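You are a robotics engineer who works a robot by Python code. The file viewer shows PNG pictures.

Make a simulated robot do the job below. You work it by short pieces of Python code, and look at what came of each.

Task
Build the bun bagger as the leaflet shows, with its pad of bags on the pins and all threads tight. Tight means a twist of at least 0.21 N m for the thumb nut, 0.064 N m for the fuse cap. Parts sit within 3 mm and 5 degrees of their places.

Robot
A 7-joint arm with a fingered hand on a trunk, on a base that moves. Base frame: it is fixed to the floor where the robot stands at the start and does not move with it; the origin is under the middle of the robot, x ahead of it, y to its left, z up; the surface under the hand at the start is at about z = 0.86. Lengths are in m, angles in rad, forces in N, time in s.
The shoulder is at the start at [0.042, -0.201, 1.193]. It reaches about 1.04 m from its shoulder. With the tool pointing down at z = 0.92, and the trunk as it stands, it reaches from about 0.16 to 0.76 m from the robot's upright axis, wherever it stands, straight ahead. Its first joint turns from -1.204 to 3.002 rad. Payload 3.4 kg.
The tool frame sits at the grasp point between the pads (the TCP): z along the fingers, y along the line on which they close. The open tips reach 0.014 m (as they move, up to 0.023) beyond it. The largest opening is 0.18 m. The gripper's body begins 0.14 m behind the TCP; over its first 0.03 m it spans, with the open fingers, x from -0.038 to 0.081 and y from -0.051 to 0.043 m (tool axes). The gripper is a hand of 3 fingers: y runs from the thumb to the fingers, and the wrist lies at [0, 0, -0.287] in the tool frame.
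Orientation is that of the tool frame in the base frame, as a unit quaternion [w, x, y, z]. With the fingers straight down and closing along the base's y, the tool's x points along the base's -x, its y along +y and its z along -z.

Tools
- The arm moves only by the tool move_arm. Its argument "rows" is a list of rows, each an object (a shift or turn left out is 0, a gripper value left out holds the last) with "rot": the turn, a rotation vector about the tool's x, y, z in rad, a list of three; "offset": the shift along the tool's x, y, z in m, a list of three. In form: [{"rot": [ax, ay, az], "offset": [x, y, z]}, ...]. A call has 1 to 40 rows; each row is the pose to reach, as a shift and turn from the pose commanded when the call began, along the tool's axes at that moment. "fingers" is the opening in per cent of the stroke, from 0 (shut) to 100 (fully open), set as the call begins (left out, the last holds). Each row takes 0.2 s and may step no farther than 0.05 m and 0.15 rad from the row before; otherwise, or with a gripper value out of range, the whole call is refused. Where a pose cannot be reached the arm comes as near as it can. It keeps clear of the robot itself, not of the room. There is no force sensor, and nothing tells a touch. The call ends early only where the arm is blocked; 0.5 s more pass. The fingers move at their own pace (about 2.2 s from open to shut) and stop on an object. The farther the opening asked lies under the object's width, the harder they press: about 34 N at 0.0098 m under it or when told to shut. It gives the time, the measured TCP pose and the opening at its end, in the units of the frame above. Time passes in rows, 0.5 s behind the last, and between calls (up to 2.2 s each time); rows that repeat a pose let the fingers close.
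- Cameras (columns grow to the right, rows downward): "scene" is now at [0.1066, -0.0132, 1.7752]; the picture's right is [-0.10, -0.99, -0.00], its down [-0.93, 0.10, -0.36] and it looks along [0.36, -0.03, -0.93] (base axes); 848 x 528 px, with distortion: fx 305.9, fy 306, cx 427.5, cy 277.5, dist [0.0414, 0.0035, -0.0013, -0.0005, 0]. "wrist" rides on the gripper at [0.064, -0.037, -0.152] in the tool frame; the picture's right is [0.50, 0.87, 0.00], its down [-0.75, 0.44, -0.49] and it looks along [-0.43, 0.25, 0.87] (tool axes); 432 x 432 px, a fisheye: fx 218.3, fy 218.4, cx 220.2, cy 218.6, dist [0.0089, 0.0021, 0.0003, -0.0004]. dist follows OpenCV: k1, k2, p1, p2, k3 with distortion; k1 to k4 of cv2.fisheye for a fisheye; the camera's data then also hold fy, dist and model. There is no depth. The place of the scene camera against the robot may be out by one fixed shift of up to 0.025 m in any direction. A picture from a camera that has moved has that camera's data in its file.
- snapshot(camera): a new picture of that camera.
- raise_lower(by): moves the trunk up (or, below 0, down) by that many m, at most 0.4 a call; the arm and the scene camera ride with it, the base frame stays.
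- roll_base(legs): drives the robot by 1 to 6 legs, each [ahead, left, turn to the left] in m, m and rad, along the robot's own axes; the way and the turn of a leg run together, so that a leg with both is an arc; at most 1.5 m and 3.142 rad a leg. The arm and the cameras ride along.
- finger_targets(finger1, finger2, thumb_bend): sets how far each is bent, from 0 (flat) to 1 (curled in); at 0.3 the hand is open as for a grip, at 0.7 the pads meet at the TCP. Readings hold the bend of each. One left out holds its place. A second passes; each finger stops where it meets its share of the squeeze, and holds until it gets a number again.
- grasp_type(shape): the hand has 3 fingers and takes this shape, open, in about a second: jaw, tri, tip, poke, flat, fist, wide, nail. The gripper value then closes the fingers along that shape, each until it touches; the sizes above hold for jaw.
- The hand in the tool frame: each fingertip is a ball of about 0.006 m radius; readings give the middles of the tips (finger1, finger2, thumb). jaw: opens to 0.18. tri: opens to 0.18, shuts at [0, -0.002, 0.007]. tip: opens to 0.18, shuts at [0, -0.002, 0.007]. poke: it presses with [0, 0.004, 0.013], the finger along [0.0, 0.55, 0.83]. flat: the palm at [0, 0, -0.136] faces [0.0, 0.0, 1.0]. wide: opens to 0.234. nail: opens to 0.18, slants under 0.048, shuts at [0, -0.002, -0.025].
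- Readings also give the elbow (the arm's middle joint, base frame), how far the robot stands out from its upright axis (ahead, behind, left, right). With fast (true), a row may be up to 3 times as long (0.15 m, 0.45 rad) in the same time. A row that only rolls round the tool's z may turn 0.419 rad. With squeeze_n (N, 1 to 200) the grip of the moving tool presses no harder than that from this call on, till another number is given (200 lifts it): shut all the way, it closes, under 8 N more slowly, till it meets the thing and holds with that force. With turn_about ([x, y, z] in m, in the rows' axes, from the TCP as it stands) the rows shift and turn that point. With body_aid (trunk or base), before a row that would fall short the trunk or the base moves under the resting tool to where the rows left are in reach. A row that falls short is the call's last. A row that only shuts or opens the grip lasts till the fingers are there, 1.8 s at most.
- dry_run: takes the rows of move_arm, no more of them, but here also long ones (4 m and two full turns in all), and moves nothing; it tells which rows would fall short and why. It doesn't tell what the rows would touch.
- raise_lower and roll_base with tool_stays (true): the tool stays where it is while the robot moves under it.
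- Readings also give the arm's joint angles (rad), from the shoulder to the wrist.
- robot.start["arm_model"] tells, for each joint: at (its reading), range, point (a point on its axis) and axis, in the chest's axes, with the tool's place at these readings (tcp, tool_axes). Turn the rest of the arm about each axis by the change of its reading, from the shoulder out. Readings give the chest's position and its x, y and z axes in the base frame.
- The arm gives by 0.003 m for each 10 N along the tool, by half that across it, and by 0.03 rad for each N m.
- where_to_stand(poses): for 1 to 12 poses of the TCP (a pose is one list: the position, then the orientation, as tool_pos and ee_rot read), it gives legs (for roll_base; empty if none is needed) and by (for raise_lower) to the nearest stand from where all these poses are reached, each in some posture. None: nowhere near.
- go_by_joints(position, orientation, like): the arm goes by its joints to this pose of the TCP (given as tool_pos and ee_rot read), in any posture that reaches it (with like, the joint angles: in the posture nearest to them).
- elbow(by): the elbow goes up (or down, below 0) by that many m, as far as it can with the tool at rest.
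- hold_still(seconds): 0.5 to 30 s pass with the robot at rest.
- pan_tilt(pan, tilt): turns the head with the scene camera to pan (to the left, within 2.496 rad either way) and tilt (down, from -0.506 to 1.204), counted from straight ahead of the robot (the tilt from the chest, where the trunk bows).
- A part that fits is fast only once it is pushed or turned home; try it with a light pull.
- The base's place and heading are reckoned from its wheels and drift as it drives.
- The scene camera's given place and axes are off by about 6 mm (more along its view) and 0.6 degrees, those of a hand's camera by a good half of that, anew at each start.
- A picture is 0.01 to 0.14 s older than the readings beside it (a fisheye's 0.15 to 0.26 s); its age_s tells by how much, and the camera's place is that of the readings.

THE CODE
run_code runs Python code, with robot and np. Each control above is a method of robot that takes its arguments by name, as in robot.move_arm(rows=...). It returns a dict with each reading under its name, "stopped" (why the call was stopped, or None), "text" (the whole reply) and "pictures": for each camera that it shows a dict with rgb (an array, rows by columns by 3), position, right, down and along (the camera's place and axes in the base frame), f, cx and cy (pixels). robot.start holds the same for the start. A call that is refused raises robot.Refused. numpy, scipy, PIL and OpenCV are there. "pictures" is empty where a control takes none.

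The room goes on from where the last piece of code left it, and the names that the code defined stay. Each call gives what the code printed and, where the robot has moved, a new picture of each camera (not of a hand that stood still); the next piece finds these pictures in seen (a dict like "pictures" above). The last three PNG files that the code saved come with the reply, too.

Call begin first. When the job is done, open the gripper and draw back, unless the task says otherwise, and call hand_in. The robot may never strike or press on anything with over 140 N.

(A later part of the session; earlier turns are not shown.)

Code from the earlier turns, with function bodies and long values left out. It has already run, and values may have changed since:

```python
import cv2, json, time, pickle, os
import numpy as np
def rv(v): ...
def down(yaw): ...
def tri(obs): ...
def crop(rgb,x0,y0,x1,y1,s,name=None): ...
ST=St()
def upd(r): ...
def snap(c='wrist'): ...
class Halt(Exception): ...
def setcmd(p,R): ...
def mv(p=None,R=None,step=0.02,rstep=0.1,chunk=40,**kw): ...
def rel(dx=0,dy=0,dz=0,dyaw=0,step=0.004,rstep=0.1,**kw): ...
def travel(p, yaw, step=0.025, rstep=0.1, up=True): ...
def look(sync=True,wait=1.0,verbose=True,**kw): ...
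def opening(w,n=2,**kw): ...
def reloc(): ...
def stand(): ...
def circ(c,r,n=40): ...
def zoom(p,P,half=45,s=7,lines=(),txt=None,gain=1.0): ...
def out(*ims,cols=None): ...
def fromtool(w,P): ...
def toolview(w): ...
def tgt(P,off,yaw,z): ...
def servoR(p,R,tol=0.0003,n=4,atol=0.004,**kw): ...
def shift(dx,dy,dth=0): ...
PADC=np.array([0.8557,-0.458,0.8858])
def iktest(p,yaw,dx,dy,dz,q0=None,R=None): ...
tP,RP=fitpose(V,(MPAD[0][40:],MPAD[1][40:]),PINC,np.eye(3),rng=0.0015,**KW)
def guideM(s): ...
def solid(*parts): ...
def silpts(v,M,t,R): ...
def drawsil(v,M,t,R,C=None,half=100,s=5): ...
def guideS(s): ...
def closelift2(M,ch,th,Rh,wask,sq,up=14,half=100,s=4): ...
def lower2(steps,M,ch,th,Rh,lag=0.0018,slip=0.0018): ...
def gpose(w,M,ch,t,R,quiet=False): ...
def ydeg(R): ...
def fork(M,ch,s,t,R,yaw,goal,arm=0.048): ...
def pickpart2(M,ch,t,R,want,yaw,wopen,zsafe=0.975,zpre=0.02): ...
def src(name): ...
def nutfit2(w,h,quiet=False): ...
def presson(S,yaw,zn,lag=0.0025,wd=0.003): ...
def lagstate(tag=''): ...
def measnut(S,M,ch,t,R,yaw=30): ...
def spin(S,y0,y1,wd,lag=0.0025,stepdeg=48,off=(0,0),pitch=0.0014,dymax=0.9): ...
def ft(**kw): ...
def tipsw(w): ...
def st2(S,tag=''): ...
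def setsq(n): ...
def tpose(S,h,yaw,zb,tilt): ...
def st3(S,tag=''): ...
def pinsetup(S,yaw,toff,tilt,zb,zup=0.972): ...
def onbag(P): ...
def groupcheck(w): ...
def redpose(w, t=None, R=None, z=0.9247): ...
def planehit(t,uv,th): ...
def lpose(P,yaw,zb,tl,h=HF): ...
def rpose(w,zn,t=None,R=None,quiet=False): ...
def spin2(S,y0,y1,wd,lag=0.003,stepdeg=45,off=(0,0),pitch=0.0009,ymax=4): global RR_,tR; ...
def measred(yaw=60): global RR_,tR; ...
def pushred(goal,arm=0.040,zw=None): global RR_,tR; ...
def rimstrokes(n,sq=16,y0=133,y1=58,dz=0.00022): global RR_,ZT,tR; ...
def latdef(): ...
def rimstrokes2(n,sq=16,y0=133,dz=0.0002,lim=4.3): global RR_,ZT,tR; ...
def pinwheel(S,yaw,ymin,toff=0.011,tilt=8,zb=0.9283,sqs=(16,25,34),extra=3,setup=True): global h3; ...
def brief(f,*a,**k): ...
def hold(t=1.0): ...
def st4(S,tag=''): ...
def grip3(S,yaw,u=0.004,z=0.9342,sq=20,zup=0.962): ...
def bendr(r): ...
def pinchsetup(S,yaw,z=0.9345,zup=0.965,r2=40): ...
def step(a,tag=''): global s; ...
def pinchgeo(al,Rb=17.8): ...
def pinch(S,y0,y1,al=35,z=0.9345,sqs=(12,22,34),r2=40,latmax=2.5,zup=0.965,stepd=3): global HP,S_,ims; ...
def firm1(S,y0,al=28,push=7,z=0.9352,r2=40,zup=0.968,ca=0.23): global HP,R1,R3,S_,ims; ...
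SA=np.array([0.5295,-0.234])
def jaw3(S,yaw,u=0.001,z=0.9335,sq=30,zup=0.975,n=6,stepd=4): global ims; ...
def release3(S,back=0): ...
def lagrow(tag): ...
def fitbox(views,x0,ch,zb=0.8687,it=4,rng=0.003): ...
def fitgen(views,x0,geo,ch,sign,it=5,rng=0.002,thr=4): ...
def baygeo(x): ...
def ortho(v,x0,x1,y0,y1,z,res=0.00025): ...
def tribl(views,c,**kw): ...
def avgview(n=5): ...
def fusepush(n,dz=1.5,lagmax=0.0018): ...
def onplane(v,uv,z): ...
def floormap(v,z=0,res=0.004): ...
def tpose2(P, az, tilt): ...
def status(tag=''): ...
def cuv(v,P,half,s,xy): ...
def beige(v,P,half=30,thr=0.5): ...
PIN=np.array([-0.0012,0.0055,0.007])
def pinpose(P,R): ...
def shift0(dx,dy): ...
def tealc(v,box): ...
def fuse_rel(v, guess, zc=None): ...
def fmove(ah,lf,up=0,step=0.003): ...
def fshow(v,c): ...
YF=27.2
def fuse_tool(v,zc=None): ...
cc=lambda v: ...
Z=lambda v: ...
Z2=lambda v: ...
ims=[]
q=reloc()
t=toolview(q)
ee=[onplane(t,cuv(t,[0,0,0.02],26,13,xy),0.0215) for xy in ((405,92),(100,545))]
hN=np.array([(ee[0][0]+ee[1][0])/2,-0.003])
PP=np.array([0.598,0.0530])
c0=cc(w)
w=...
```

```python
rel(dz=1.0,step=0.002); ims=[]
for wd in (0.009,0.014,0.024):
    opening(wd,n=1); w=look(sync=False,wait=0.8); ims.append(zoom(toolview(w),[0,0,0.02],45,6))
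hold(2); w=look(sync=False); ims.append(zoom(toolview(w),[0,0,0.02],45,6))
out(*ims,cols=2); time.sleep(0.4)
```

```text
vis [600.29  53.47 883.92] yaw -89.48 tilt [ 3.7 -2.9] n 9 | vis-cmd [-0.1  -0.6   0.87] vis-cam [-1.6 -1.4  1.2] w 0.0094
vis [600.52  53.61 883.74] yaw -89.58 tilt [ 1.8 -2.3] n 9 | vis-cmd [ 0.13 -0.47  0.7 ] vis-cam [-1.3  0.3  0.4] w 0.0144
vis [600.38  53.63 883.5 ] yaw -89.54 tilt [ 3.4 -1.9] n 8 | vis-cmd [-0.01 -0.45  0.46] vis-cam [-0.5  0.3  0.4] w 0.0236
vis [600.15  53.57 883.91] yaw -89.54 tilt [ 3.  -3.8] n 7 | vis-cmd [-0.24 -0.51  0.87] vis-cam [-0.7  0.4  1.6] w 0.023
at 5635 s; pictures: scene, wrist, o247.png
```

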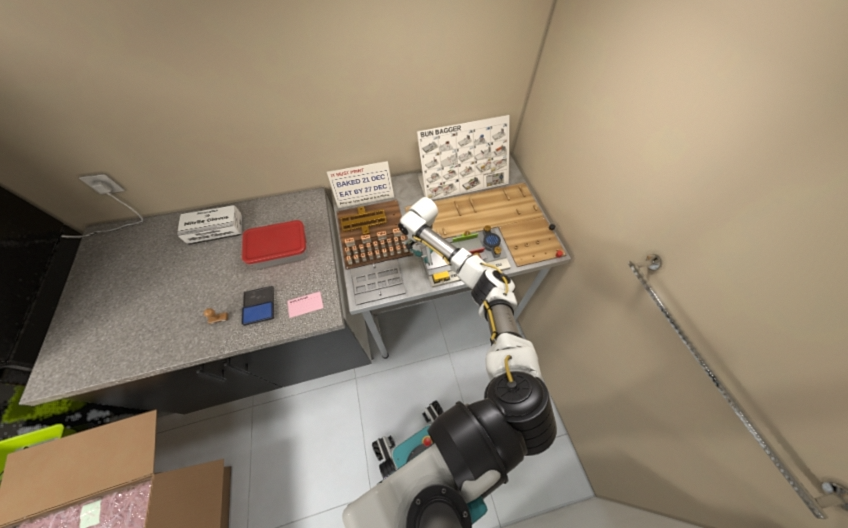

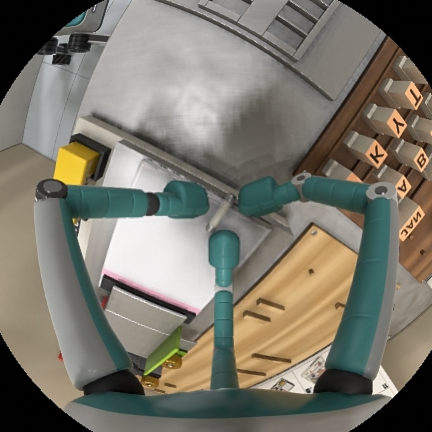

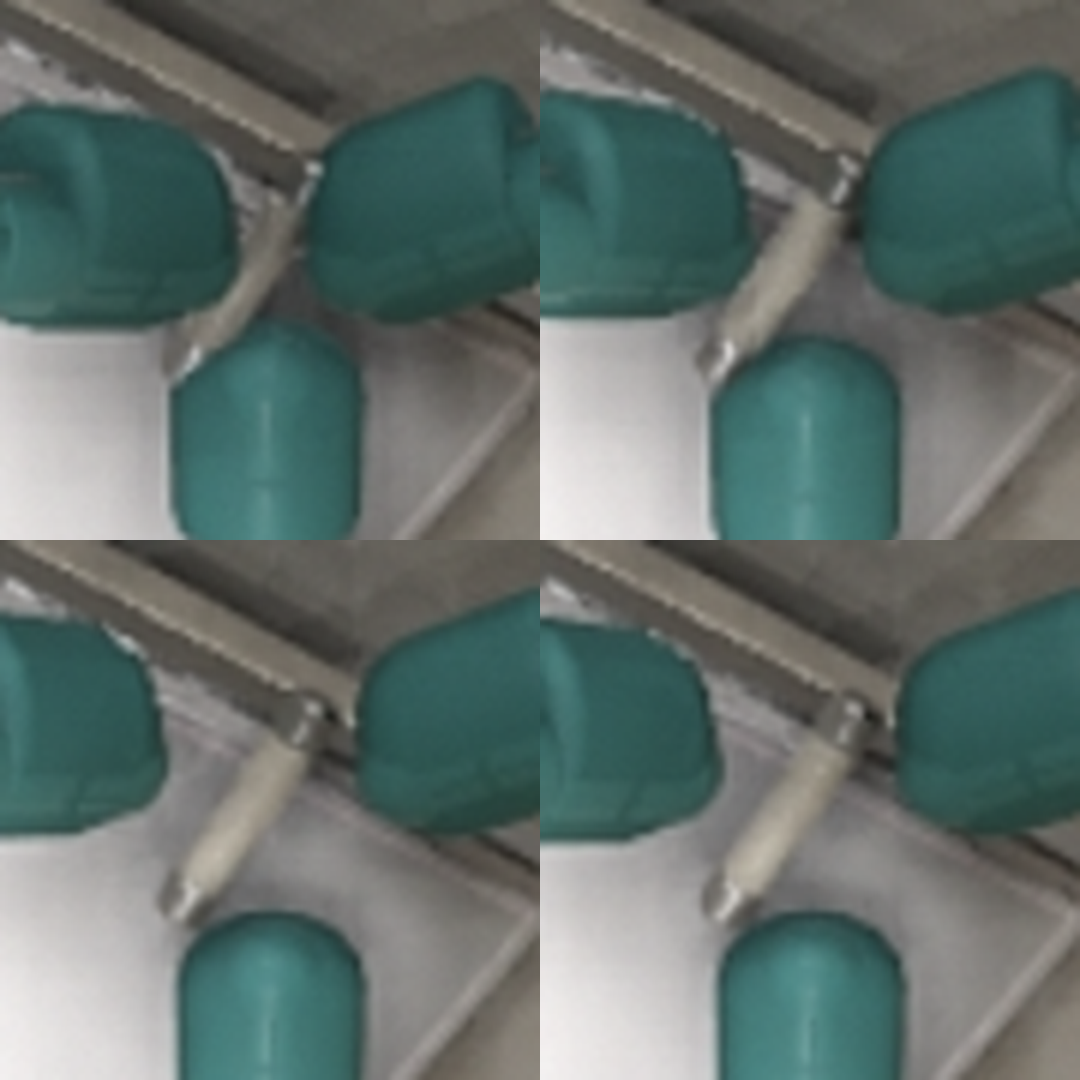

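```python
mv([ST.cp_[0],ST.cp_[1],0.945],step=0.006); upd(robot.grasp_type(shape='jaw')); opening(0.07,n=2,squeeze_n=8)
FV5=[look()]
for yaw in (-150,-30):
    travel((0.60,0.053,0.935),yaw,up=False); FV5.append(look(wait=1.2))
g=np.array([0.597,0.053,0.903]); ob=[(v,beige(v,g,18)) for v in FV5]
cF3,e=tri([(v,b[0]) for v,b in ob]); print(cF3,e)
for v,b in ob:
    a1=onplane(v,b[0]+b[1],0.9032); a2=onplane(v,b[0]-b[1],0.9032); print(((a1+a2)/2).round(4),np.linalg.norm(a1-a2).round(4),np.degrees(np.arctan2(*(a1-a2)[1::-1]))%180,b[2])
def tpose3(A,tilt):
    # fingers point toward azimuth A and down; thumb on the lower side
    ax=np.array([-np.sin(np.radians(A)),np.cos(np.radians(A)),0]); return rv(-ax*np.radians(tilt))@down(A-90)
b0=np.array([-0.15,0.243,0])
for st in ((0.057,0.135),(0.0,0.2),(0.0,0.28),(0.05,0.3)):
    d=np.r_[st,0]-b0; print(st)
    for nm,p,R,q0 in (('pinch45',[0.597,0.07,0.912],tpose2(None,-90,45),[1.2,1.0,-0.8,1.5,1.5,-1.7,-1.0]),('pinch55',[0.597,0.07,0.912],tpose2(None,-90,55),[1.2,1.0,-0.8,1.5,1.5,-1.7,-1.0]),('ins45',[0.481,-0.094,0.92],tpose3(0,45),[0.5,1.5,-1.0,2.2,1.3,-1.0,1.0])):
        q,e,el,gp=iktest(p,0,d[0],d[1],0,q0=q0,R=R); print('  ',nm,q.round(2),round(e,4),el.round(2),gp)
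out(*[zoom(v,g,30,8) for v in FV5],cols=3); time.sleep(0.4)
```

```text
vis [602.23  54.43 944.38] yaw -89.54 tilt [ 1.8 -6.4] n 7 | vis-cmd [ 1.84  0.36 -0.62] vis-cam [0.3 0.7 0.5] w 0.0698
vis [600.54  52.45 934.11] yaw -150.31 tilt [-1.4  2.2] n 16 | vis-cmd [ 0.54 -0.55 -0.89] vis-cam [1.5 0.5 0.1] w 0.0698
vis [598.43  53.37 935.02] yaw -29.79 tilt [-2. -1.] n 16 | vis-cmd [-1.57  0.37  0.02] vis-cam [ 0.  -0.2  0.3] w 0.0698
[0.5991 0.0623 0.9065] [3.58, 1.58, 2.54]
[0.5981 0.0644 0.9032] 0.0233 89.67224665382703 19.023042066380757
[0.5982 0.0597 0.9032] 0.0282 97.40494308131859 14.927549603385007
[0.6023 0.0611 0.9032] 0.0188 34.96255856774892 12.601949044732656
(0.057, 0.135)
   pinch45 [ 1.24  0.35 -1.82  1.54  1.25 -2.    0.  ] 0.0 [ 0.5  -0.06  1.25] (np.float64(0.421), 'elbow')
   pinch55 [ 1.3   0.19 -2.02  1.37  1.38 -2.    0.01] 0.0 [0.5  0.   1.26] (np.float64(0.476), 'elbow')
   ins45 [-0.01  1.41 -1.29  2.42 -0.53 -1.26  2.01] 0.0 [ 0.25 -0.41  1.29] (np.float64(0.067), 'elbow')
(0.0, 0.2)
   pinch45 [ 1.17  0.46 -1.71  1.46  1.07 -2.   -0.21] 0.0 [ 0.44 -0.03  1.24] (np.float64(0.445), 'elbow')
   pinch55 [ 1.25  0.32 -1.94  1.31  1.19 -2.   -0.18] 0.0 [0.44 0.02 1.25] (np.float64(0.493), 'elbow')
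   ins45 [ 0.16  1.59 -1.37  2.3  -0.48 -0.98  2.14] 0.0 [ 0.2  -0.36  1.35] (np.float64(0.121), 'elbow')
(0.0, 0.28)
   pinch45 [ 1.11  0.64 -1.64  1.58  0.97 -2.   -0.28] 0.0 [ 0.42 -0.03  1.23] (np.float64(0.456), 'elbow')
   pinch55 [ 1.22  0.52 -1.9   1.46  1.09 -2.   -0.2 ] 0.0 [0.44 0.02 1.25] (np.float64(0.498), 'elbow')
   ins45 [ 0.37  1.74 -1.62  2.16 -0.66 -0.76  2.37] 0.0 [ 0.17 -0.28  1.41] (np.float64(0.195), 'elbow')
(0.05, 0.3)
   pinch45 [ 1.13  0.74 -1.73  1.79  1.02 -2.   -0.14] 0.0 [ 0.46 -0.04  1.24] (np.float64(0.437), 'elbow')
   pinch55 [ 1.26  0.61 -1.98  1.68  1.15 -2.   -0.05] 0.0 [0.49 0.01 1.26] (np.float64(0.484), 'elbow')
   ins45 [ 0.33  1.8  -1.72  2.18 -0.86 -0.8   2.54] 0.0 [ 0.21 -0.26  1.43] (np.float64(0.216), 'elbow')
at 5654 s; pictures: scene, wrist, o248.png
```

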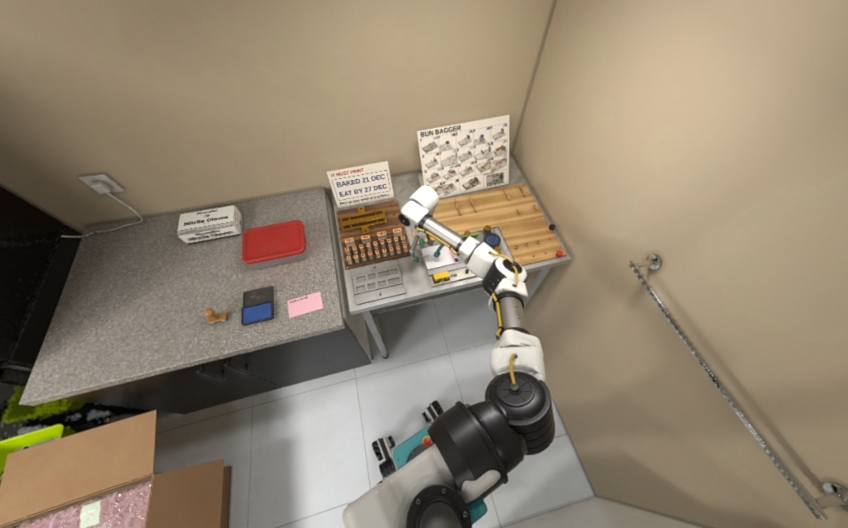

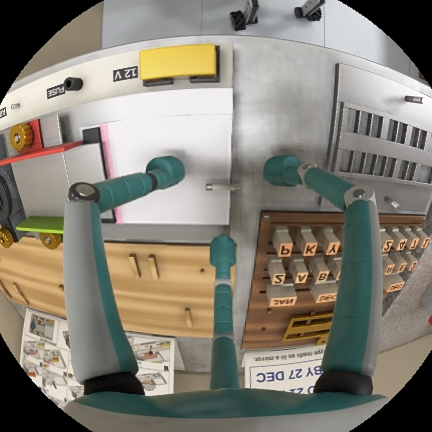

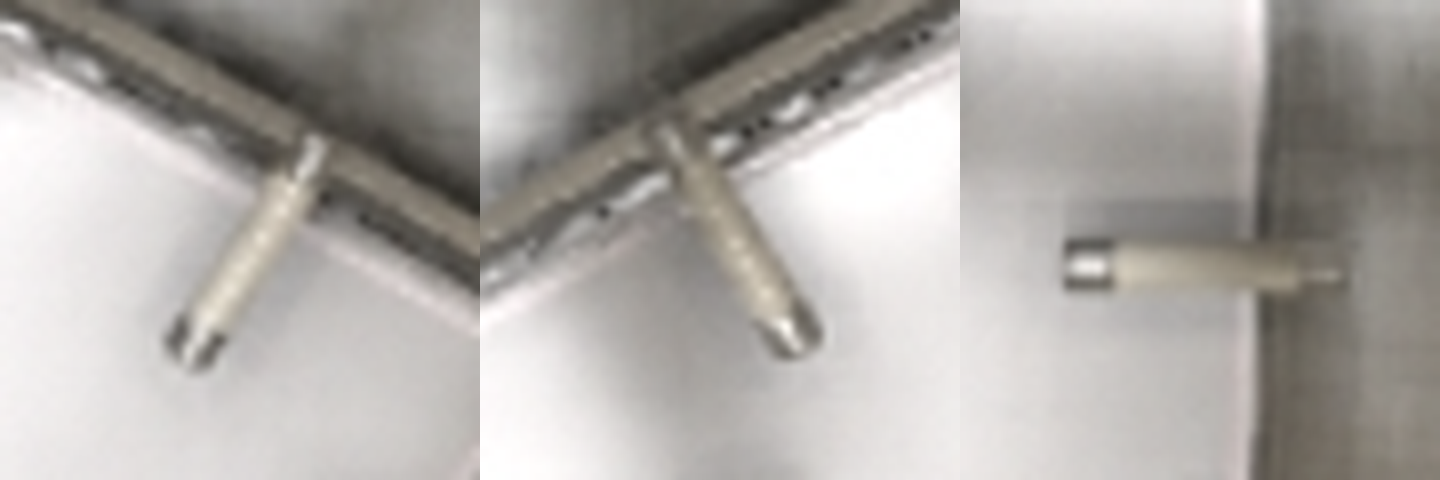

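```python
Ea,e=tri([(v,cuv(v,g,30,8,xy)) for v,xy in zip(FV5,((194,342),(312,330),(129,265)))]); print(Ea,e)
Eb,e=tri([(v,cuv(v,g,30,8,xy)) for v,xy in zip(FV5,((308,153),(189,141),(362,268)))]); print(Eb,e,np.linalg.norm(Eb-Ea))
travel((0.42,-0.1,1.0),-30,up=False); status()
q=shift(0.17,0.10); status()
for nm,p,R,q0s in (('pinch45',[0.597,0.07,0.912],tpose2(None,-90,45),([1.2,1.5,-1.8,1.8,0.8,-1.4,-0.5],[1.5,1.5,-2.2,1.8,0.5,-1.2,-0.5],ST.q)),('ins45',[0.481,-0.094,0.92],tpose3(-25,45),([0.5,1.5,-1.0,2.2,1.3,-1.0,1.0],ST.q))):
    for q0 in q0s:
        qq,e,el,gp=iktest(p,0,0,0,0,q0=q0,R=R); print('  ',nm,qq.round(2),round(e,4),el.round(2),gp)
```

```text
[0.5986 0.04   0.9047] [0.44, 0.29, 0.34]
[0.5983 0.0665 0.9047] [0.49, 0.08, 0.43] 0.026545398934181726
 tcp [ 0.423 -0.102  0.999] el [ 0.1  -0.29  1.31] wr [ 0.42 -0.1   1.29] q [ 0.59  1.38 -0.73  1.98  1.37 -1.51 -0.24] wall 0.195 xmax 0.48 chest 1.380
loc n=19/21 med 0.10 dp [-1.05  0.32  0.2 ] dr [ 2.5 -0.2 -1.6] tcp [591.46  -1.57 999.26]
rebase -0.092 [-1.05  0.32  0.2 ]
loc n=19/22 med 0.11 dp [-0.01  0.02  0.  ] dr [ 2.3 -0.3 -0. ] tcp [591.45  -1.55 999.26]
rebase -0.0 [-0.01  0.02  0.  ]
stand [0.025 0.342] 15.9 shoulder [0.099 0.15  1.38 ]
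 tcp [ 0.593 -0.003  0.999] el [ 0.27 -0.18  1.32] wr [ 0.59 -0.    1.29] q [ 0.59  1.38 -0.73  1.98  1.37 -1.51 -0.24] wall 0.295 xmax 0.65 chest 1.380
   pinch45 [ 1.19  0.79 -1.8   1.72  1.02 -1.9  -0.23] 0.0 [ 0.43 -0.02  1.26] (np.float64(0.461), 'elbow')
   pinch45 [ 1.36  0.75 -2.04  1.73  1.14 -1.78 -0.17] 0.0 [ 0.44 -0.    1.3 ] (np.float64(0.471), 'elbow')
   pinch45 [ 1.03  0.79 -1.58  1.71  0.89 -2.   -0.31] 0.0 [ 0.41 -0.02  1.23] (np.float64(0.462), 'elbow')
   ins45 [ 0.27  1.7  -1.53  2.26 -0.34 -1.09  2.45] 0.0 [ 0.2  -0.22  1.4 ] (np.float64(0.257), 'elbow')
   ins45 [ 0.28  1.7  -1.54  2.26 -0.34 -1.09  2.45] 0.0 [ 0.2  -0.22  1.4 ] (np.float64(0.257), 'elbow')
at 5676 s; pictures: scene, wrist
```

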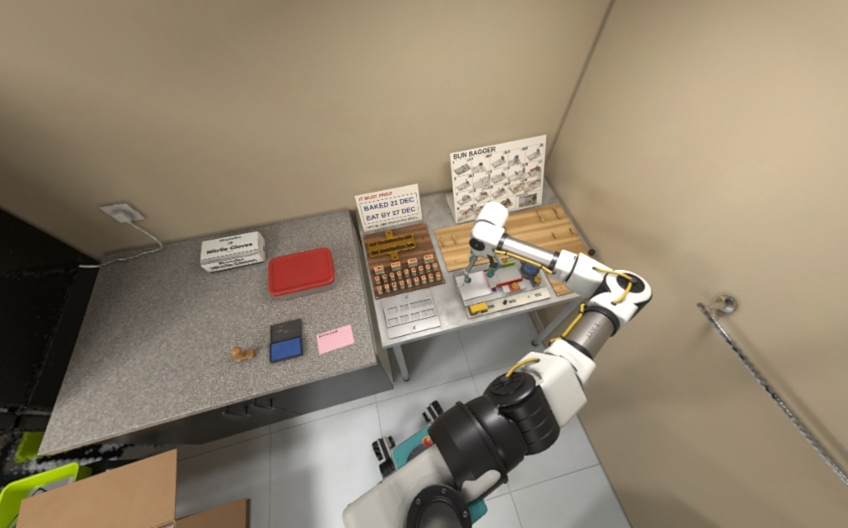

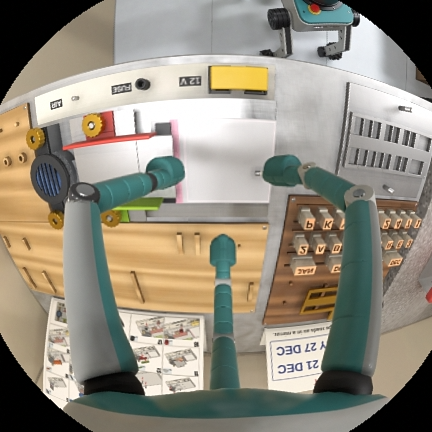

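```python
AZ=-89.5; dF=np.array([np.cos(np.radians(AZ)),np.sin(np.radians(AZ)),0]); n=np.cross([0,0,1.],dF)
PK=np.array([0.5984,0.0633,0.905])
travel((0.598,0.10,0.98),AZ+90,up=False); status()
upd(robot.elbow(by=0.08)); status()
for tl in (15,30,45):
    R=tpose2(None,AZ,tl); mv(pinpose(PK+[0,0.03,0.05-tl*0.0004],R),R,step=0.012,rstep=0.07); status(tl)
RF=R; setsq(6); ft(finger1=bendr(15),finger2=bendr(15),thumb_bend=bendr(35)); w=look()
mv(pinpose(PK+[0,0.02,0.008],RF),RF,step=0.006); w=servoR(pinpose(PK+[0,0.018,0.001],RF),RF,tol=0.0004,n=3,atol=0.01)
def fshow2(v,E0,E1,half=32,s=9,gain=1.1):
    Pp=v['tp']+v['tR']@PIN
    L=[np.array([E0,E1]),np.array([Pp,Pp+0.04*dF])]+[circ(fromtool(v,p+[-0.0012,0.0005,0]),0.006) for p in ST.tips[:2]]
    return zoom(v,Pp+0.012*dF,half,s,lines=L,gain=gain)
E0=np.array([0.5986,0.0373,0.9042]); E1=np.array([0.5983,0.0693,0.9042])
out(fshow2(w,E0,E1,40,10)); time.sleep(0.4)
```

```text
tcp [0.599 0.097 0.98 ] el [ 0.32 -0.14  1.26] wr [0.59 0.1  1.27] q [ 0.69  1.15 -0.81  2.    1.24 -1.65 -0.59] wall 0.339 xmax 0.66 chest 1.382
 tcp [0.6   0.098 0.979] el [ 0.34 -0.15  1.33] wr [0.59 0.1  1.27] q [ 1.24  1.25 -1.49  2.01  1.37 -1.41 -0.53] wall 0.338 xmax 0.66 chest 1.381
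15 tcp [0.598 0.088 0.957] el [ 0.37 -0.11  1.32] wr [0.59 0.17 1.24] q [ 1.25  1.12 -1.6   1.98  1.2  -1.58 -0.39] wall 0.370 xmax 0.65 chest 1.381
30 tcp [0.598 0.09  0.952] el [ 0.41 -0.06  1.3 ] wr [0.59 0.24 1.2 ] q [ 1.25  0.95 -1.68  1.91  1.12 -1.8  -0.28] wall 0.416 xmax 0.65 chest 1.382
45 tcp [0.598 0.092 0.946] el [ 0.44 -0.    1.29] wr [0.59 0.3  1.15] q [ 1.31  0.77 -1.87  1.79  1.12 -1.94 -0.17] wall 0.473 xmax 0.65 chest 1.378
vis [598.47  93.41 944.26] yaw 0.37 tilt [   4.2 -709.7] n 9 | vis-cmd [ 1.28 -0.94 -1.58] vis-cam [ 0.2 -1.  -1.6] w 0.0309
servo 3 err [ 0.32 -0.55 -0.42] ang [ 3.4 -1.1  2.7] n 8
at 5694 s; pictures: scene, wrist, o249.png
```

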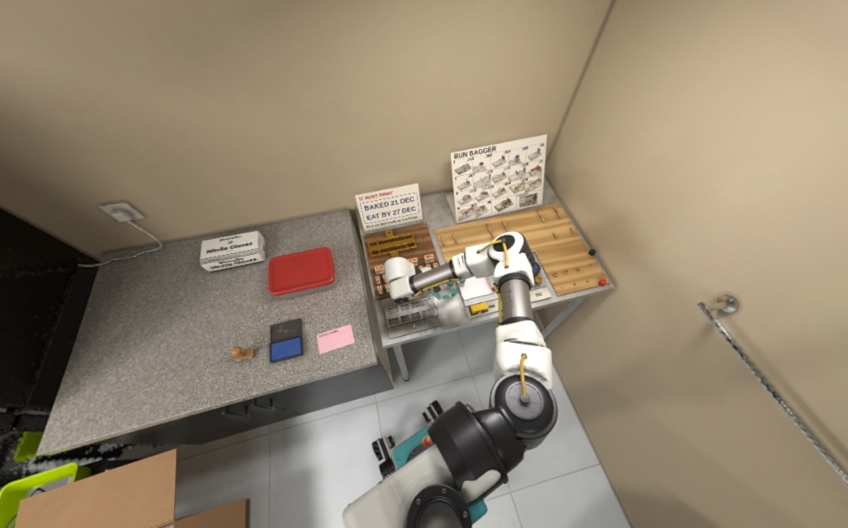

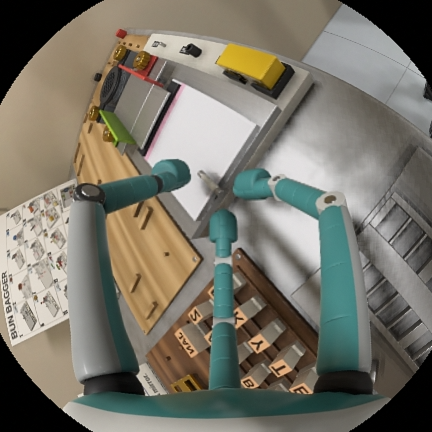

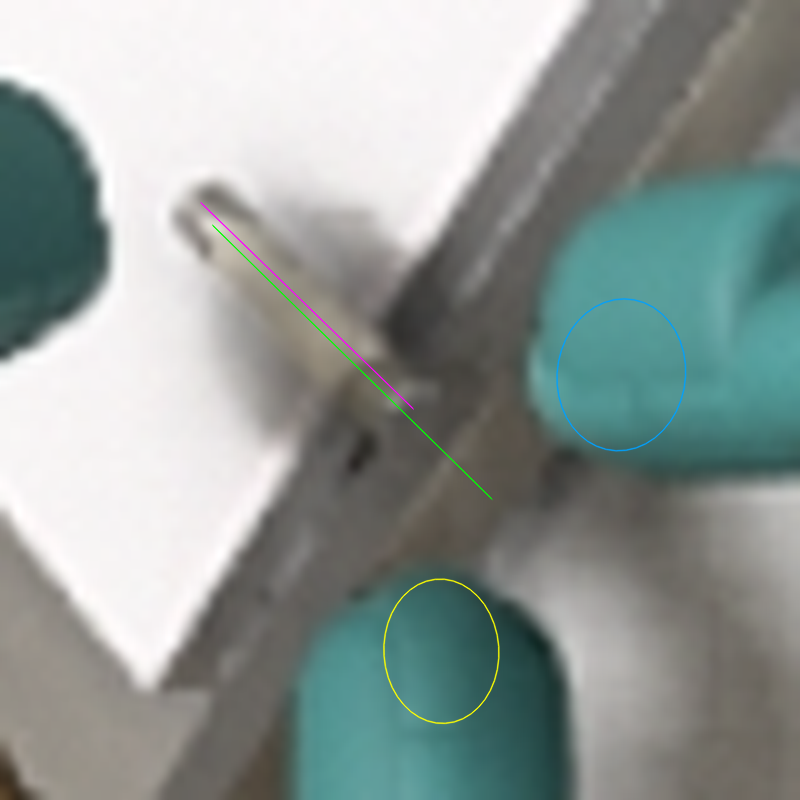

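```python
mv(pinpose(PK+[0,0.005,0.0003],RF),RF,step=0.003); w=servoR(pinpose(PK,RF),RF,tol=0.0004,n=3,atol=0.01); ims=[fshow2(w,E0,E1,30,12)]
ft(finger1=bendr(12),finger2=bendr(12)); w=look(sync=False); ims.append(fshow2(w,E0,E1,30,12)); print((ST.tips*1000).round(1).tolist(),(tipsw(w)*1000).round(1).tolist(),((w['tp']+w['tR']@PIN)*1000).round(1))
out(*ims); time.sleep(0.4)
```

```text
servo 3 err [ 1.14 -0.06  0.23] ang [-5.4  0.4 -6.1] n 8
vis [596.19  64.48 913.84] yaw 0.82 tilt [  10.3 -703.3] n 9 | vis-cmd [0.14 0.08 0.24] vis-cam [-0.2  0.4  0.6] w 0.0285
[[10.8, 6.8, 6.8], [-11.1, 6.7, 6.3], [0.7, -35.9, 7.3]] [[585.4, 64.4, 904.2], [607.3, 65.0, 904.7], [595.9, 33.8, 933.9]] [597.4  63.5 905. ]
at 5703 s; pictures: scene, wrist, o250.png
```

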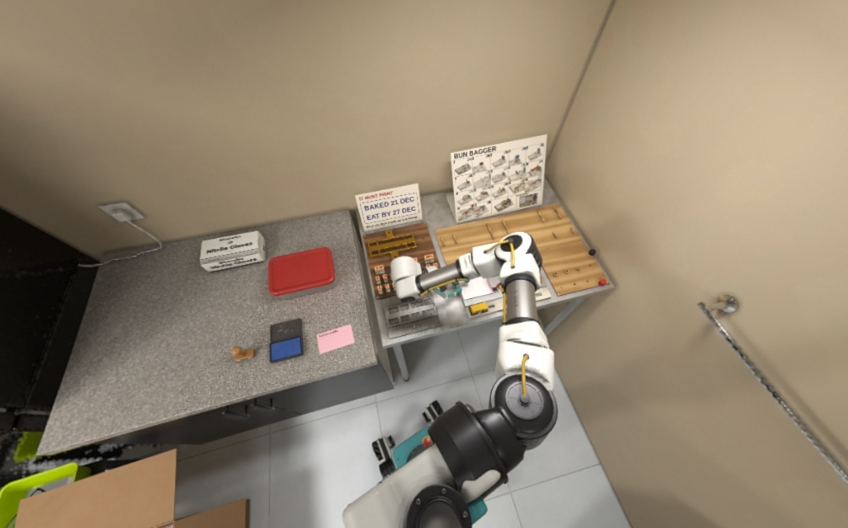

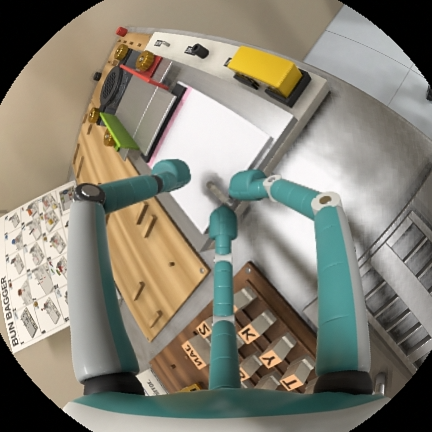

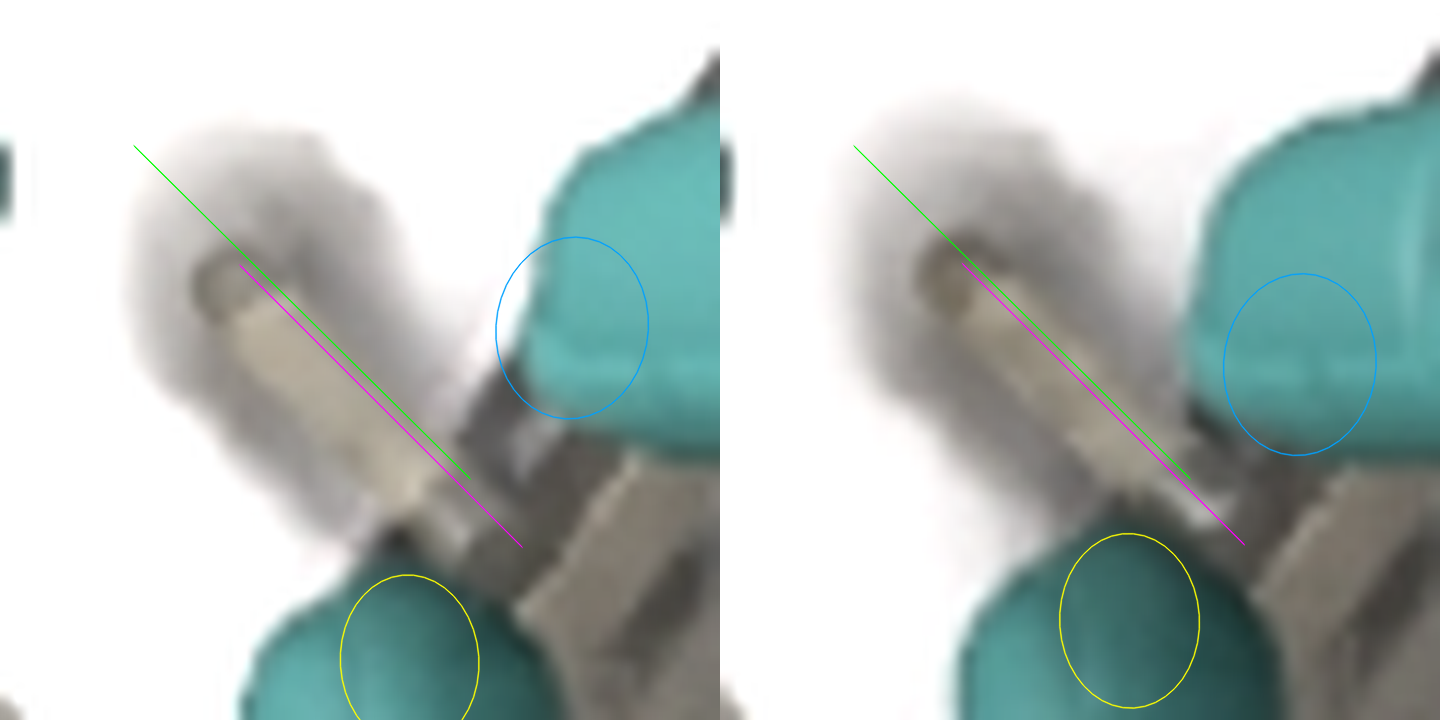

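```python
ims=[]
Z3=lambda v:crop(np.clip(np.asarray(v['rgb'])*1.0,0,255),192,162,256,226,8)
ft(finger1=0.708,finger2=0.708); w=look(sync=False,wait=0.5); ims.append(Z3(w)); print((ST.tips*1000).round(1).tolist(),ST.r['bend'])
for dz in (3,5):
    rel(dz=dz,step=0.0015); w=look(sync=False,wait=0.6); ims.append(Z3(w)); print((ST.tips*1000).round(1).tolist())
out(*ims,cols=3); time.sleep(0.4)
```

```text
vis [596.77  65.44 914.25] yaw 0.79 tilt [   9.4 -703. ] n 9 | vis-cmd [0.71 1.04 0.64] vis-cam [ 0.6 -2.1 -0.5] w 0.0263
[[8.8, 3.7, 7.6], [-5.9, 4.0, 7.6], [0.7, -35.9, 7.3]] [0.68, 0.69, 0.57]
vis [597.09  63.84 916.48] yaw 0.80 tilt [   9.  -703.3] n 8 | vis-cmd [ 1.03 -0.56 -0.13] vis-cam [ 1.5 -0.7 -0.2] w 0.0257
[[8.2, 4.0, 8.1], [-5.5, 0.7, 6.9], [0.7, -35.9, 7.3]]
vis [597.64  64.15 922.12] yaw 0.81 tilt [  10.8 -701.7] n 8 | vis-cmd [ 1.59 -0.26  0.52] vis-cam [ 1.  -1.8  0.7] w 0.0258
[[7.2, 4.2, 8.8], [-7.1, 4.6, 7.4], [0.7, -35.9, 7.3]]
at 5710 s; pictures: scene, wrist, o251.png
```

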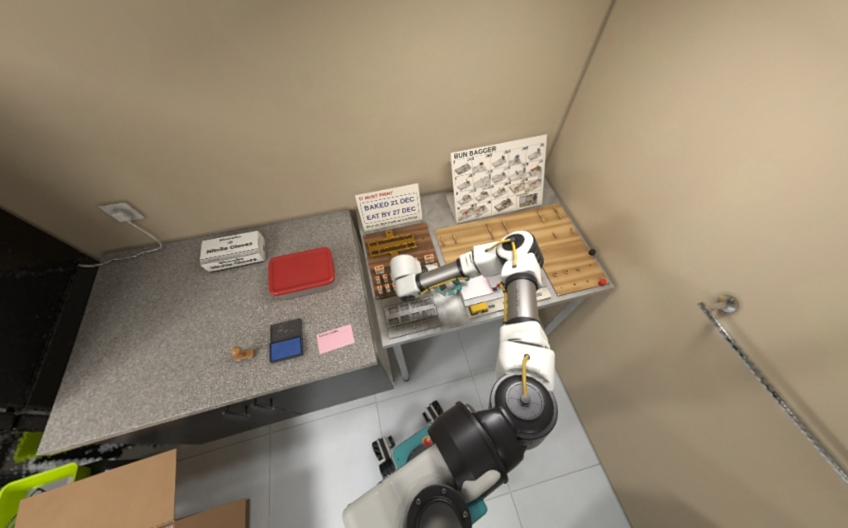

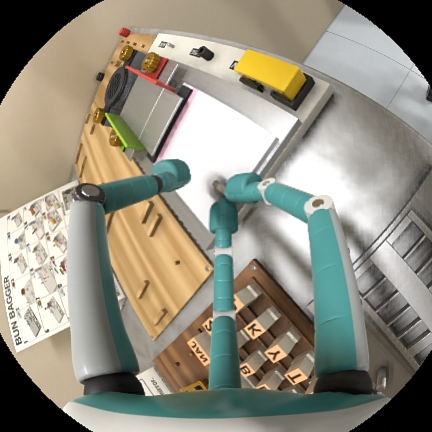

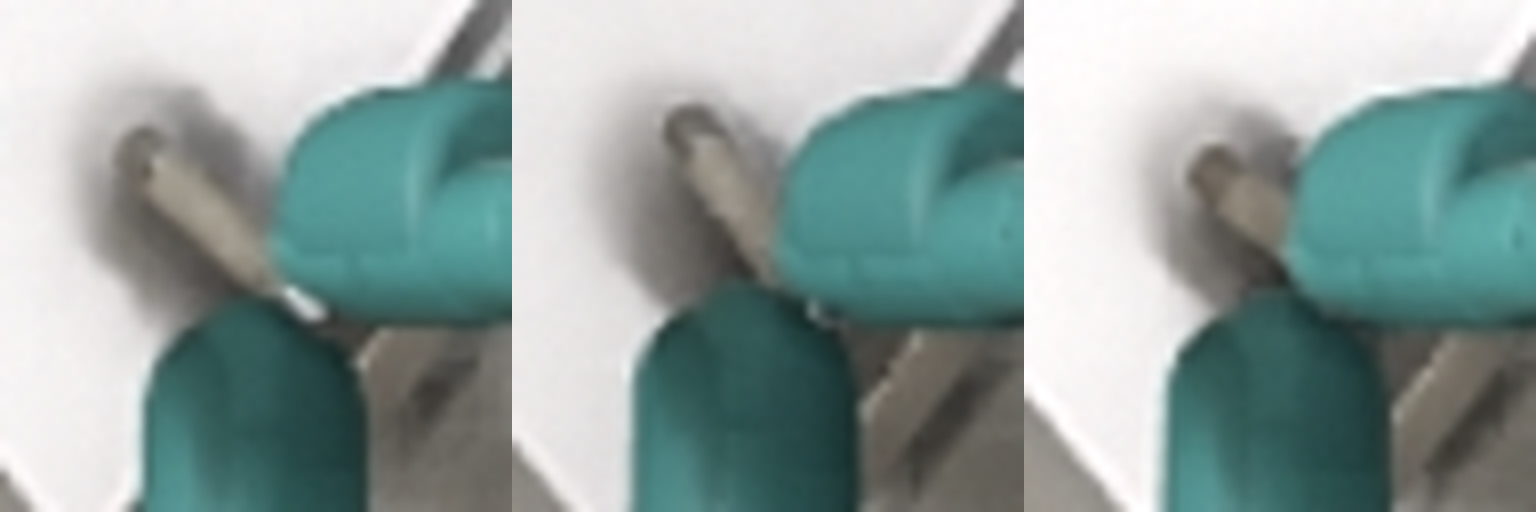

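```python
rel(dz=10,step=0.004); ft(finger1=bendr(30),finger2=bendr(30)); FV6=[look()]
mv(pinpose(PK+[0.05,0.03,0.012],RF),RF,step=0.01); FV6.append(look())
mv(pinpose(PK+[-0.07,0.05,0.02],RF),RF,step=0.015); FV6.append(look())
mv(pinpose(PK+[0,0.03,0.012],RF),RF,step=0.015); FV6.append(look())
g=(E0+E1)/2
out(*[zoom(v,g,26,9,lines=[np.array([E0,E1]),np.array([[0.57,0.059,0.9],[0.63,0.059,0.9]])]) for v in FV6],cols=4); time.sleep(0.4)
```

```text
vis [597.4   64.54 931.09] yaw 0.78 tilt [  10.4 -703.1] n 7 | vis-cmd [ 1.35  0.14 -0.51] vis-cam [ 0.2 -1.3 -0.5] w 0.0431
vis [647.17  95.11 925.88] yaw 0.23 tilt [   1.  -703.8] n 7 | vis-cmd [-0.03  0.76  0.04] vis-cam [-0.4 -1.6 -0.7] w 0.0431
vis [526.66 114.22 933.98] yaw 0.29 tilt [   6.6 -709.1] n 11 | vis-cmd [-0.54 -0.13  0.15] vis-cam [ 0.5 -1.9 -0.6] w 0.0431
vis [597.43  93.27 925.  ] yaw 0.77 tilt [   9.1 -707.6] n 11 | vis-cmd [ 0.24 -1.08 -0.84] vis-cam [-0.4 -1.1 -0.8] w 0.0431
at 5722 s; pictures: scene, wrist, o252.png
```

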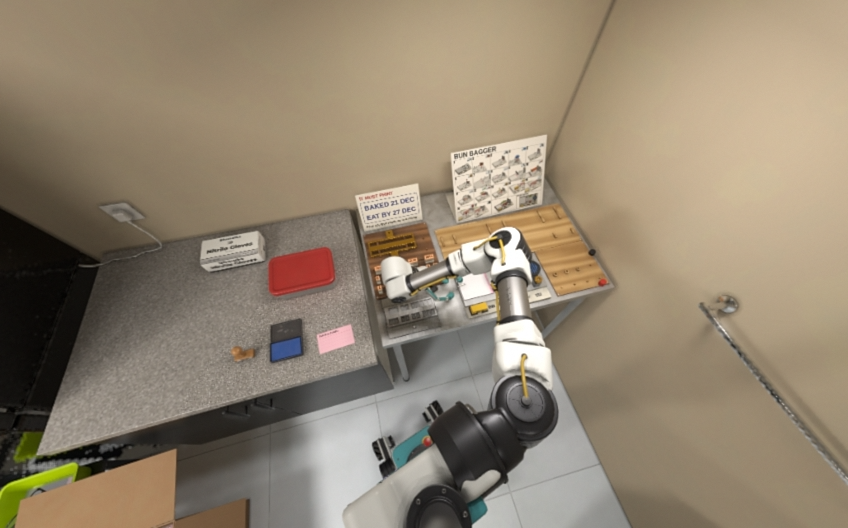

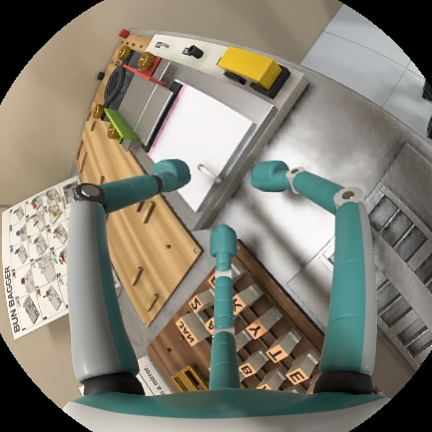

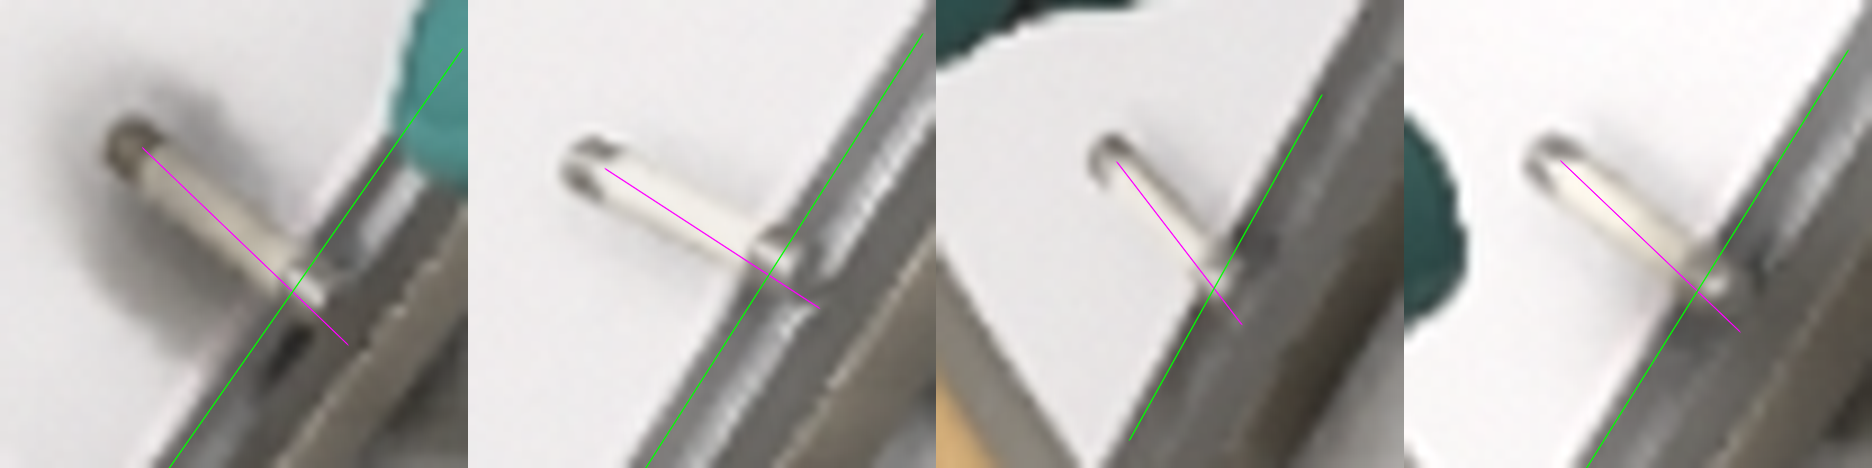

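```python
mv(pinpose(PK+[0,0.02,0.05],RF),RF,step=0.012)
for tl in (30,15,0):
    R=tpose2(None,AZ,tl); mv([0.598,0.07,0.975],R,step=0.012,rstep=0.08)
ST.yaw=AZ+90; opening(0.07,n=2,squeeze_n=5); status(); w=look()
print(SA)
NV=[]
travel((0.54,-0.15,0.99),-40,up=False)
for p,yaw in (((0.50,-0.234,0.97),-30),((0.5295,-0.25,0.965),60),((0.5295,-0.215,0.965),-120)):
    travel(p,yaw,up=False); NV.append(look(wait=1.2)); status()
cN=np.array([SA[0],SA[1],0.9375])
out(*[zoom(v,cN,24,11,lines=[circ(cN,0.012),circ(cN,0.004)]) for v in NV],cols=3); time.sleep(0.4)
for A,tl in ((0,90),(0,85),(20,90),(-20,90)):
    R=tpose2(None,A,tl); qq,e,el,gp=iktest([0.506,-0.234,0.9407],0,0,0,0,q0=[0.3,1.3,-1.3,1.8,-0.5,-1.0,-1.0],R=R); print(A,tl,qq.round(2),round(e,4),el.round(2),gp)
```

```text
tcp [0.599 0.069 0.974] el [ 0.33 -0.16  1.37] wr [0.59 0.07 1.27] q [ 1.52  1.29 -1.83  2.    1.42 -1.3  -0.58] wall 0.323 xmax 0.66 chest 1.384
vis [598.17  72.03 975.46] yaw 0.71 tilt [-0.7 -0.7] n 13 | vis-cmd [0.17 2.03 0.46] vis-cam [ 1.  -0.9  0.5] w 0.0695
[ 0.5295 -0.234 ]
vis [ 498.77 -235.56  971.68] yaw -30.29 tilt [ 3.1 -1.1] n 8 | vis-cmd [-1.23 -1.56  1.68] vis-cam [0.5 0.1 0.7] w 0.0695
 tcp [ 0.499 -0.239  0.972] el [ 0.14 -0.23  1.37] wr [ 0.49 -0.23  1.26] q [ 1.42  1.82 -1.74  1.82  1.52 -1.26 -0.75] wall 0.249 xmax 0.55 chest 1.370
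vis [ 530.09 -249.18  963.9 ] yaw 59.96 tilt [-8.3  1.3] n 15 | vis-cmd [ 0.59  0.82 -1.1 ] vis-cam [-0.3  0.5  0. ] w 0.0695
 tcp [ 0.531 -0.249  0.964] el [ 0.18 -0.22  1.37] wr [ 0.53 -0.25  1.25] q [ 1.34  1.73 -1.66  1.68  1.57 -1.25 -2.38] wall 0.210 xmax 0.58 chest 1.365
vis [ 529.85 -214.2   965.26] yaw -119.69 tilt [ 6.4 -2.9] n 8 | vis-cmd [0.35 0.8  0.26] vis-cam [ 1.2 -0.1  1. ] w 0.0695
 tcp [ 0.528 -0.215  0.965] el [ 0.17 -0.22  1.38] wr [ 0.52 -0.21  1.26] q [ 1.17  1.74 -1.51  1.79  1.55 -1.23  0.86] wall 0.255 xmax 0.58 chest 1.361
0 90 [-0.    1.49 -1.59  1.35 -1.29 -1.55  0.14] 0.0 [ 0.2  -0.22  1.3 ] (np.float64(0.211), 'bracket')
0 85 [ 0.01  1.56 -1.59  1.42 -1.31 -1.46  0.14] 0.0 [ 0.2  -0.22  1.32] (np.float64(0.21), 'bracket')
20 90 [ 0.07  1.44 -1.65  0.99 -1.62 -1.6   0.45] 0.0 [ 0.21 -0.21  1.28] (np.float64(0.102), 'bracket')
-20 90 [-0.01  1.47 -1.52  1.6  -0.95 -1.62 -0.13] 0.0 [ 0.2  -0.22  1.29] (np.float64(0.259), 'fore')
at 5752 s; pictures: scene, wrist, o253.png
```

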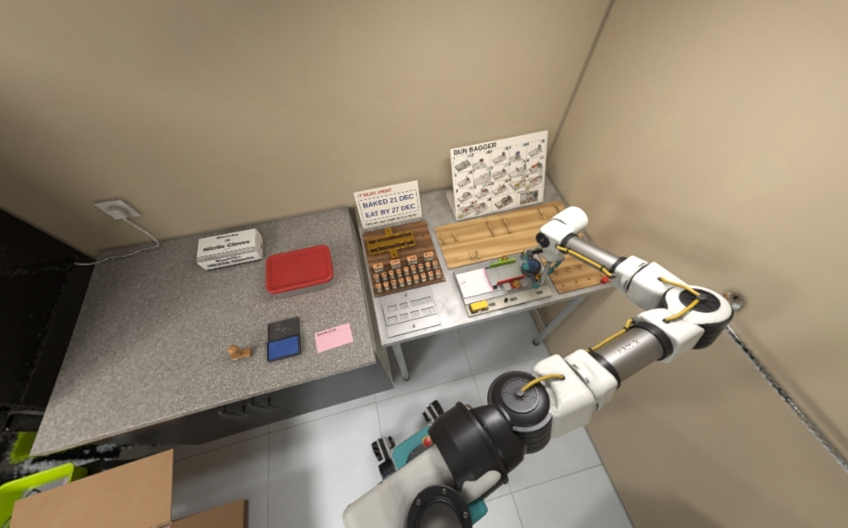

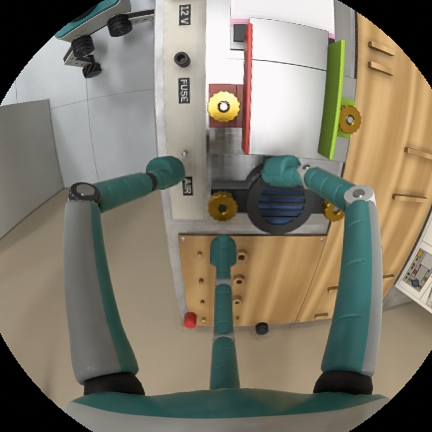

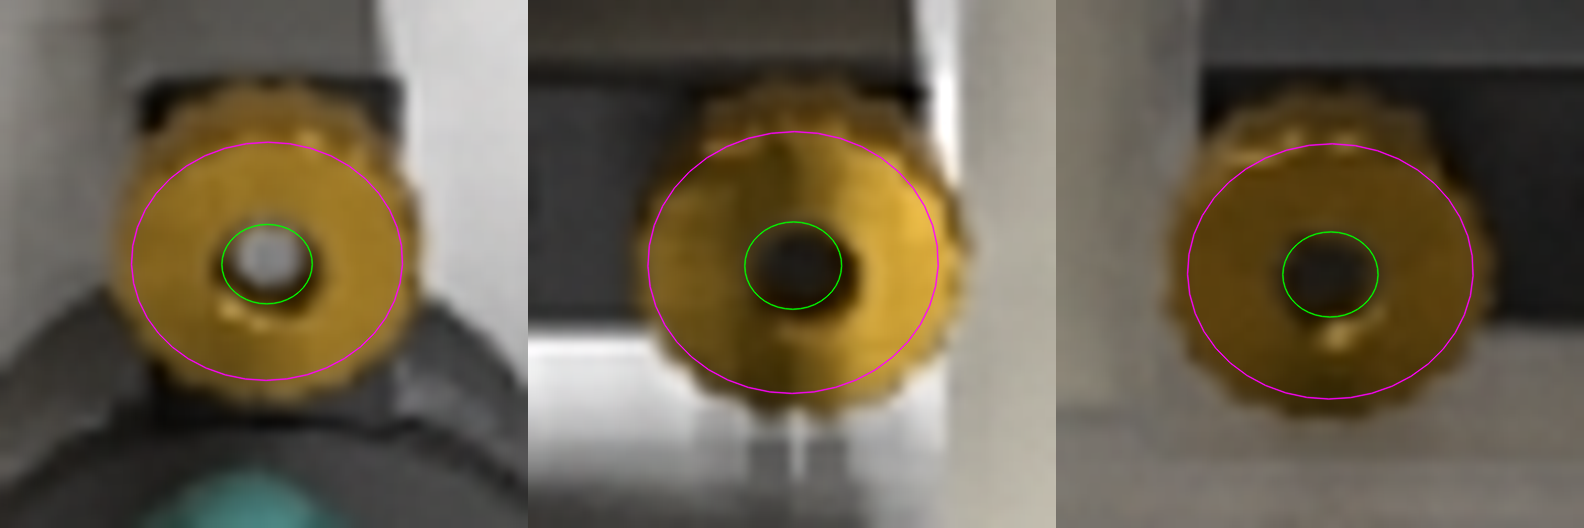

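```python
for A in (-45,-35):
    R=tpose2(None,A,90)
    for q0 in ([0.3,1.3,-1.3,1.8,-0.5,-1.0,-1.0],[0.0,0.8,-0.8,1.8,0.0,-1.6,-1.0],[-0.3,1.0,-0.6,2.0,-0.5,-1.6,0]):
        qq,e,el,gp=iktest([0.468,0.054,0.9135],0,0,0,0,q0=q0,R=R); print(A,qq.round(2),round(e,4),el.round(2),gp)
    for dx,dy in ((-0.08,0.1),(0,0.15)):
        qq,e,el,gp=iktest([0.468,0.054,0.9135],0,dx,dy,0,q0=[0.3,1.3,-1.3,1.8,-0.5,-1.0,-1.0],R=R); print('  base',dx,dy,qq.round(2),round(e,4),el.round(2))
        qq,e,el,gp=iktest([0.489,-0.094,0.92],-100,dx,dy,0,q0=ST.q); print('     holder',qq.round(2),round(e,4),el.round(2))
travel((0.53,-0.15,0.99),-100,up=False); FV5=[]
travel((0.598,0.05,0.97),-90,up=False)
for yaw in (-150,-90,-30):
    travel((0.598,0.05,0.932),yaw,step=0.012,up=False); FV5.append(look(wait=1.2))
g=np.array([0.597,0.05,0.904])
out(*[zoom(v,g,25,10) for v in FV5],cols=3); time.sleep(0.4)
```

```text
-45 [-0.1   0.64 -0.99  1.72 -1.09 -2.   -1.08] 0.0 [ 0.14 -0.06  1.03] (np.float64(0.426), 'elbow')
-45 [-0.1   0.64 -0.99  1.72 -1.09 -2.   -1.08] 0.0 [ 0.14 -0.06  1.03] (np.float64(0.426), 'elbow')
-45 [-0.1   0.64 -0.99  1.72 -1.09 -2.   -1.08] 0.0 [ 0.14 -0.06  1.03] (np.float64(0.426), 'elbow')
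  base -0.08 0.1 [ 0.14  0.93 -1.23  1.69 -0.72 -1.94 -0.83] 0.0 [ 0.14 -0.02  1.11]
     holder [ 1.14  1.58 -1.54  1.65  1.54 -1.17  0.53] 0.0 [ 0.15 -0.12  1.35]
  base 0 0.15 [-0.09  1.04 -1.17  1.79 -0.77 -2.   -0.7 ] 0.0 [ 0.18 -0.01  1.14]
     holder [ 1.12  1.78 -1.62  1.77  1.56 -1.07  0.44] 0.0 [ 0.16 -0.08  1.38]
-35 [-0.02  0.81 -1.22  1.78 -1.03 -2.   -0.96] 0.0 [ 0.17 -0.1   1.07] (np.float64(0.392), 'elbow')
-35 [-0.04  0.8  -1.2   1.78 -1.04 -1.98 -0.97] 0.0 [ 0.17 -0.1   1.07] (np.float64(0.393), 'elbow')
-35 [-0.14  0.76 -1.06  1.78 -1.12 -1.9  -1.01] 0.0 [ 0.14 -0.09  1.06] (np.float64(0.393), 'elbow')
  base -0.08 0.1 [ 0.1   1.03 -1.28  1.72 -0.81 -1.83 -0.76] 0.0 [ 0.13 -0.04  1.14]
     holder [ 1.14  1.58 -1.54  1.65  1.54 -1.17  0.53] 0.0 [ 0.15 -0.12  1.35]
  base 0 0.15 [-0.05  1.14 -1.34  1.8  -0.84 -1.93 -0.59] 0.0 [ 0.19 -0.03  1.17]
     holder [ 1.12  1.78 -1.62  1.77  1.56 -1.07  0.44] 0.0 [ 0.16 -0.08  1.38]
vis [598.11  48.8  931.65] yaw -149.90 tilt [-0.9  1.5] n 16 | vis-cmd [ 0.11 -1.2  -0.35] vis-cam [-1.8  0.8 -0.8] w 0.0695
vis [598.22  51.05 933.97] yaw -90.42 tilt [-0.6  3. ] n 9 | vis-cmd [0.22 1.05 1.97] vis-cam [-0.7 -1.7 -0.1] w 0.0695
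vis [597.23  49.77 930.09] yaw -29.73 tilt [-0.8  2. ] n 16 | vis-cmd [-0.77 -0.23 -1.91] vis-cam [-0.2 -1.5 -0.5] w 0.0695
at 5770 s; pictures: scene, wrist, o254.png
```

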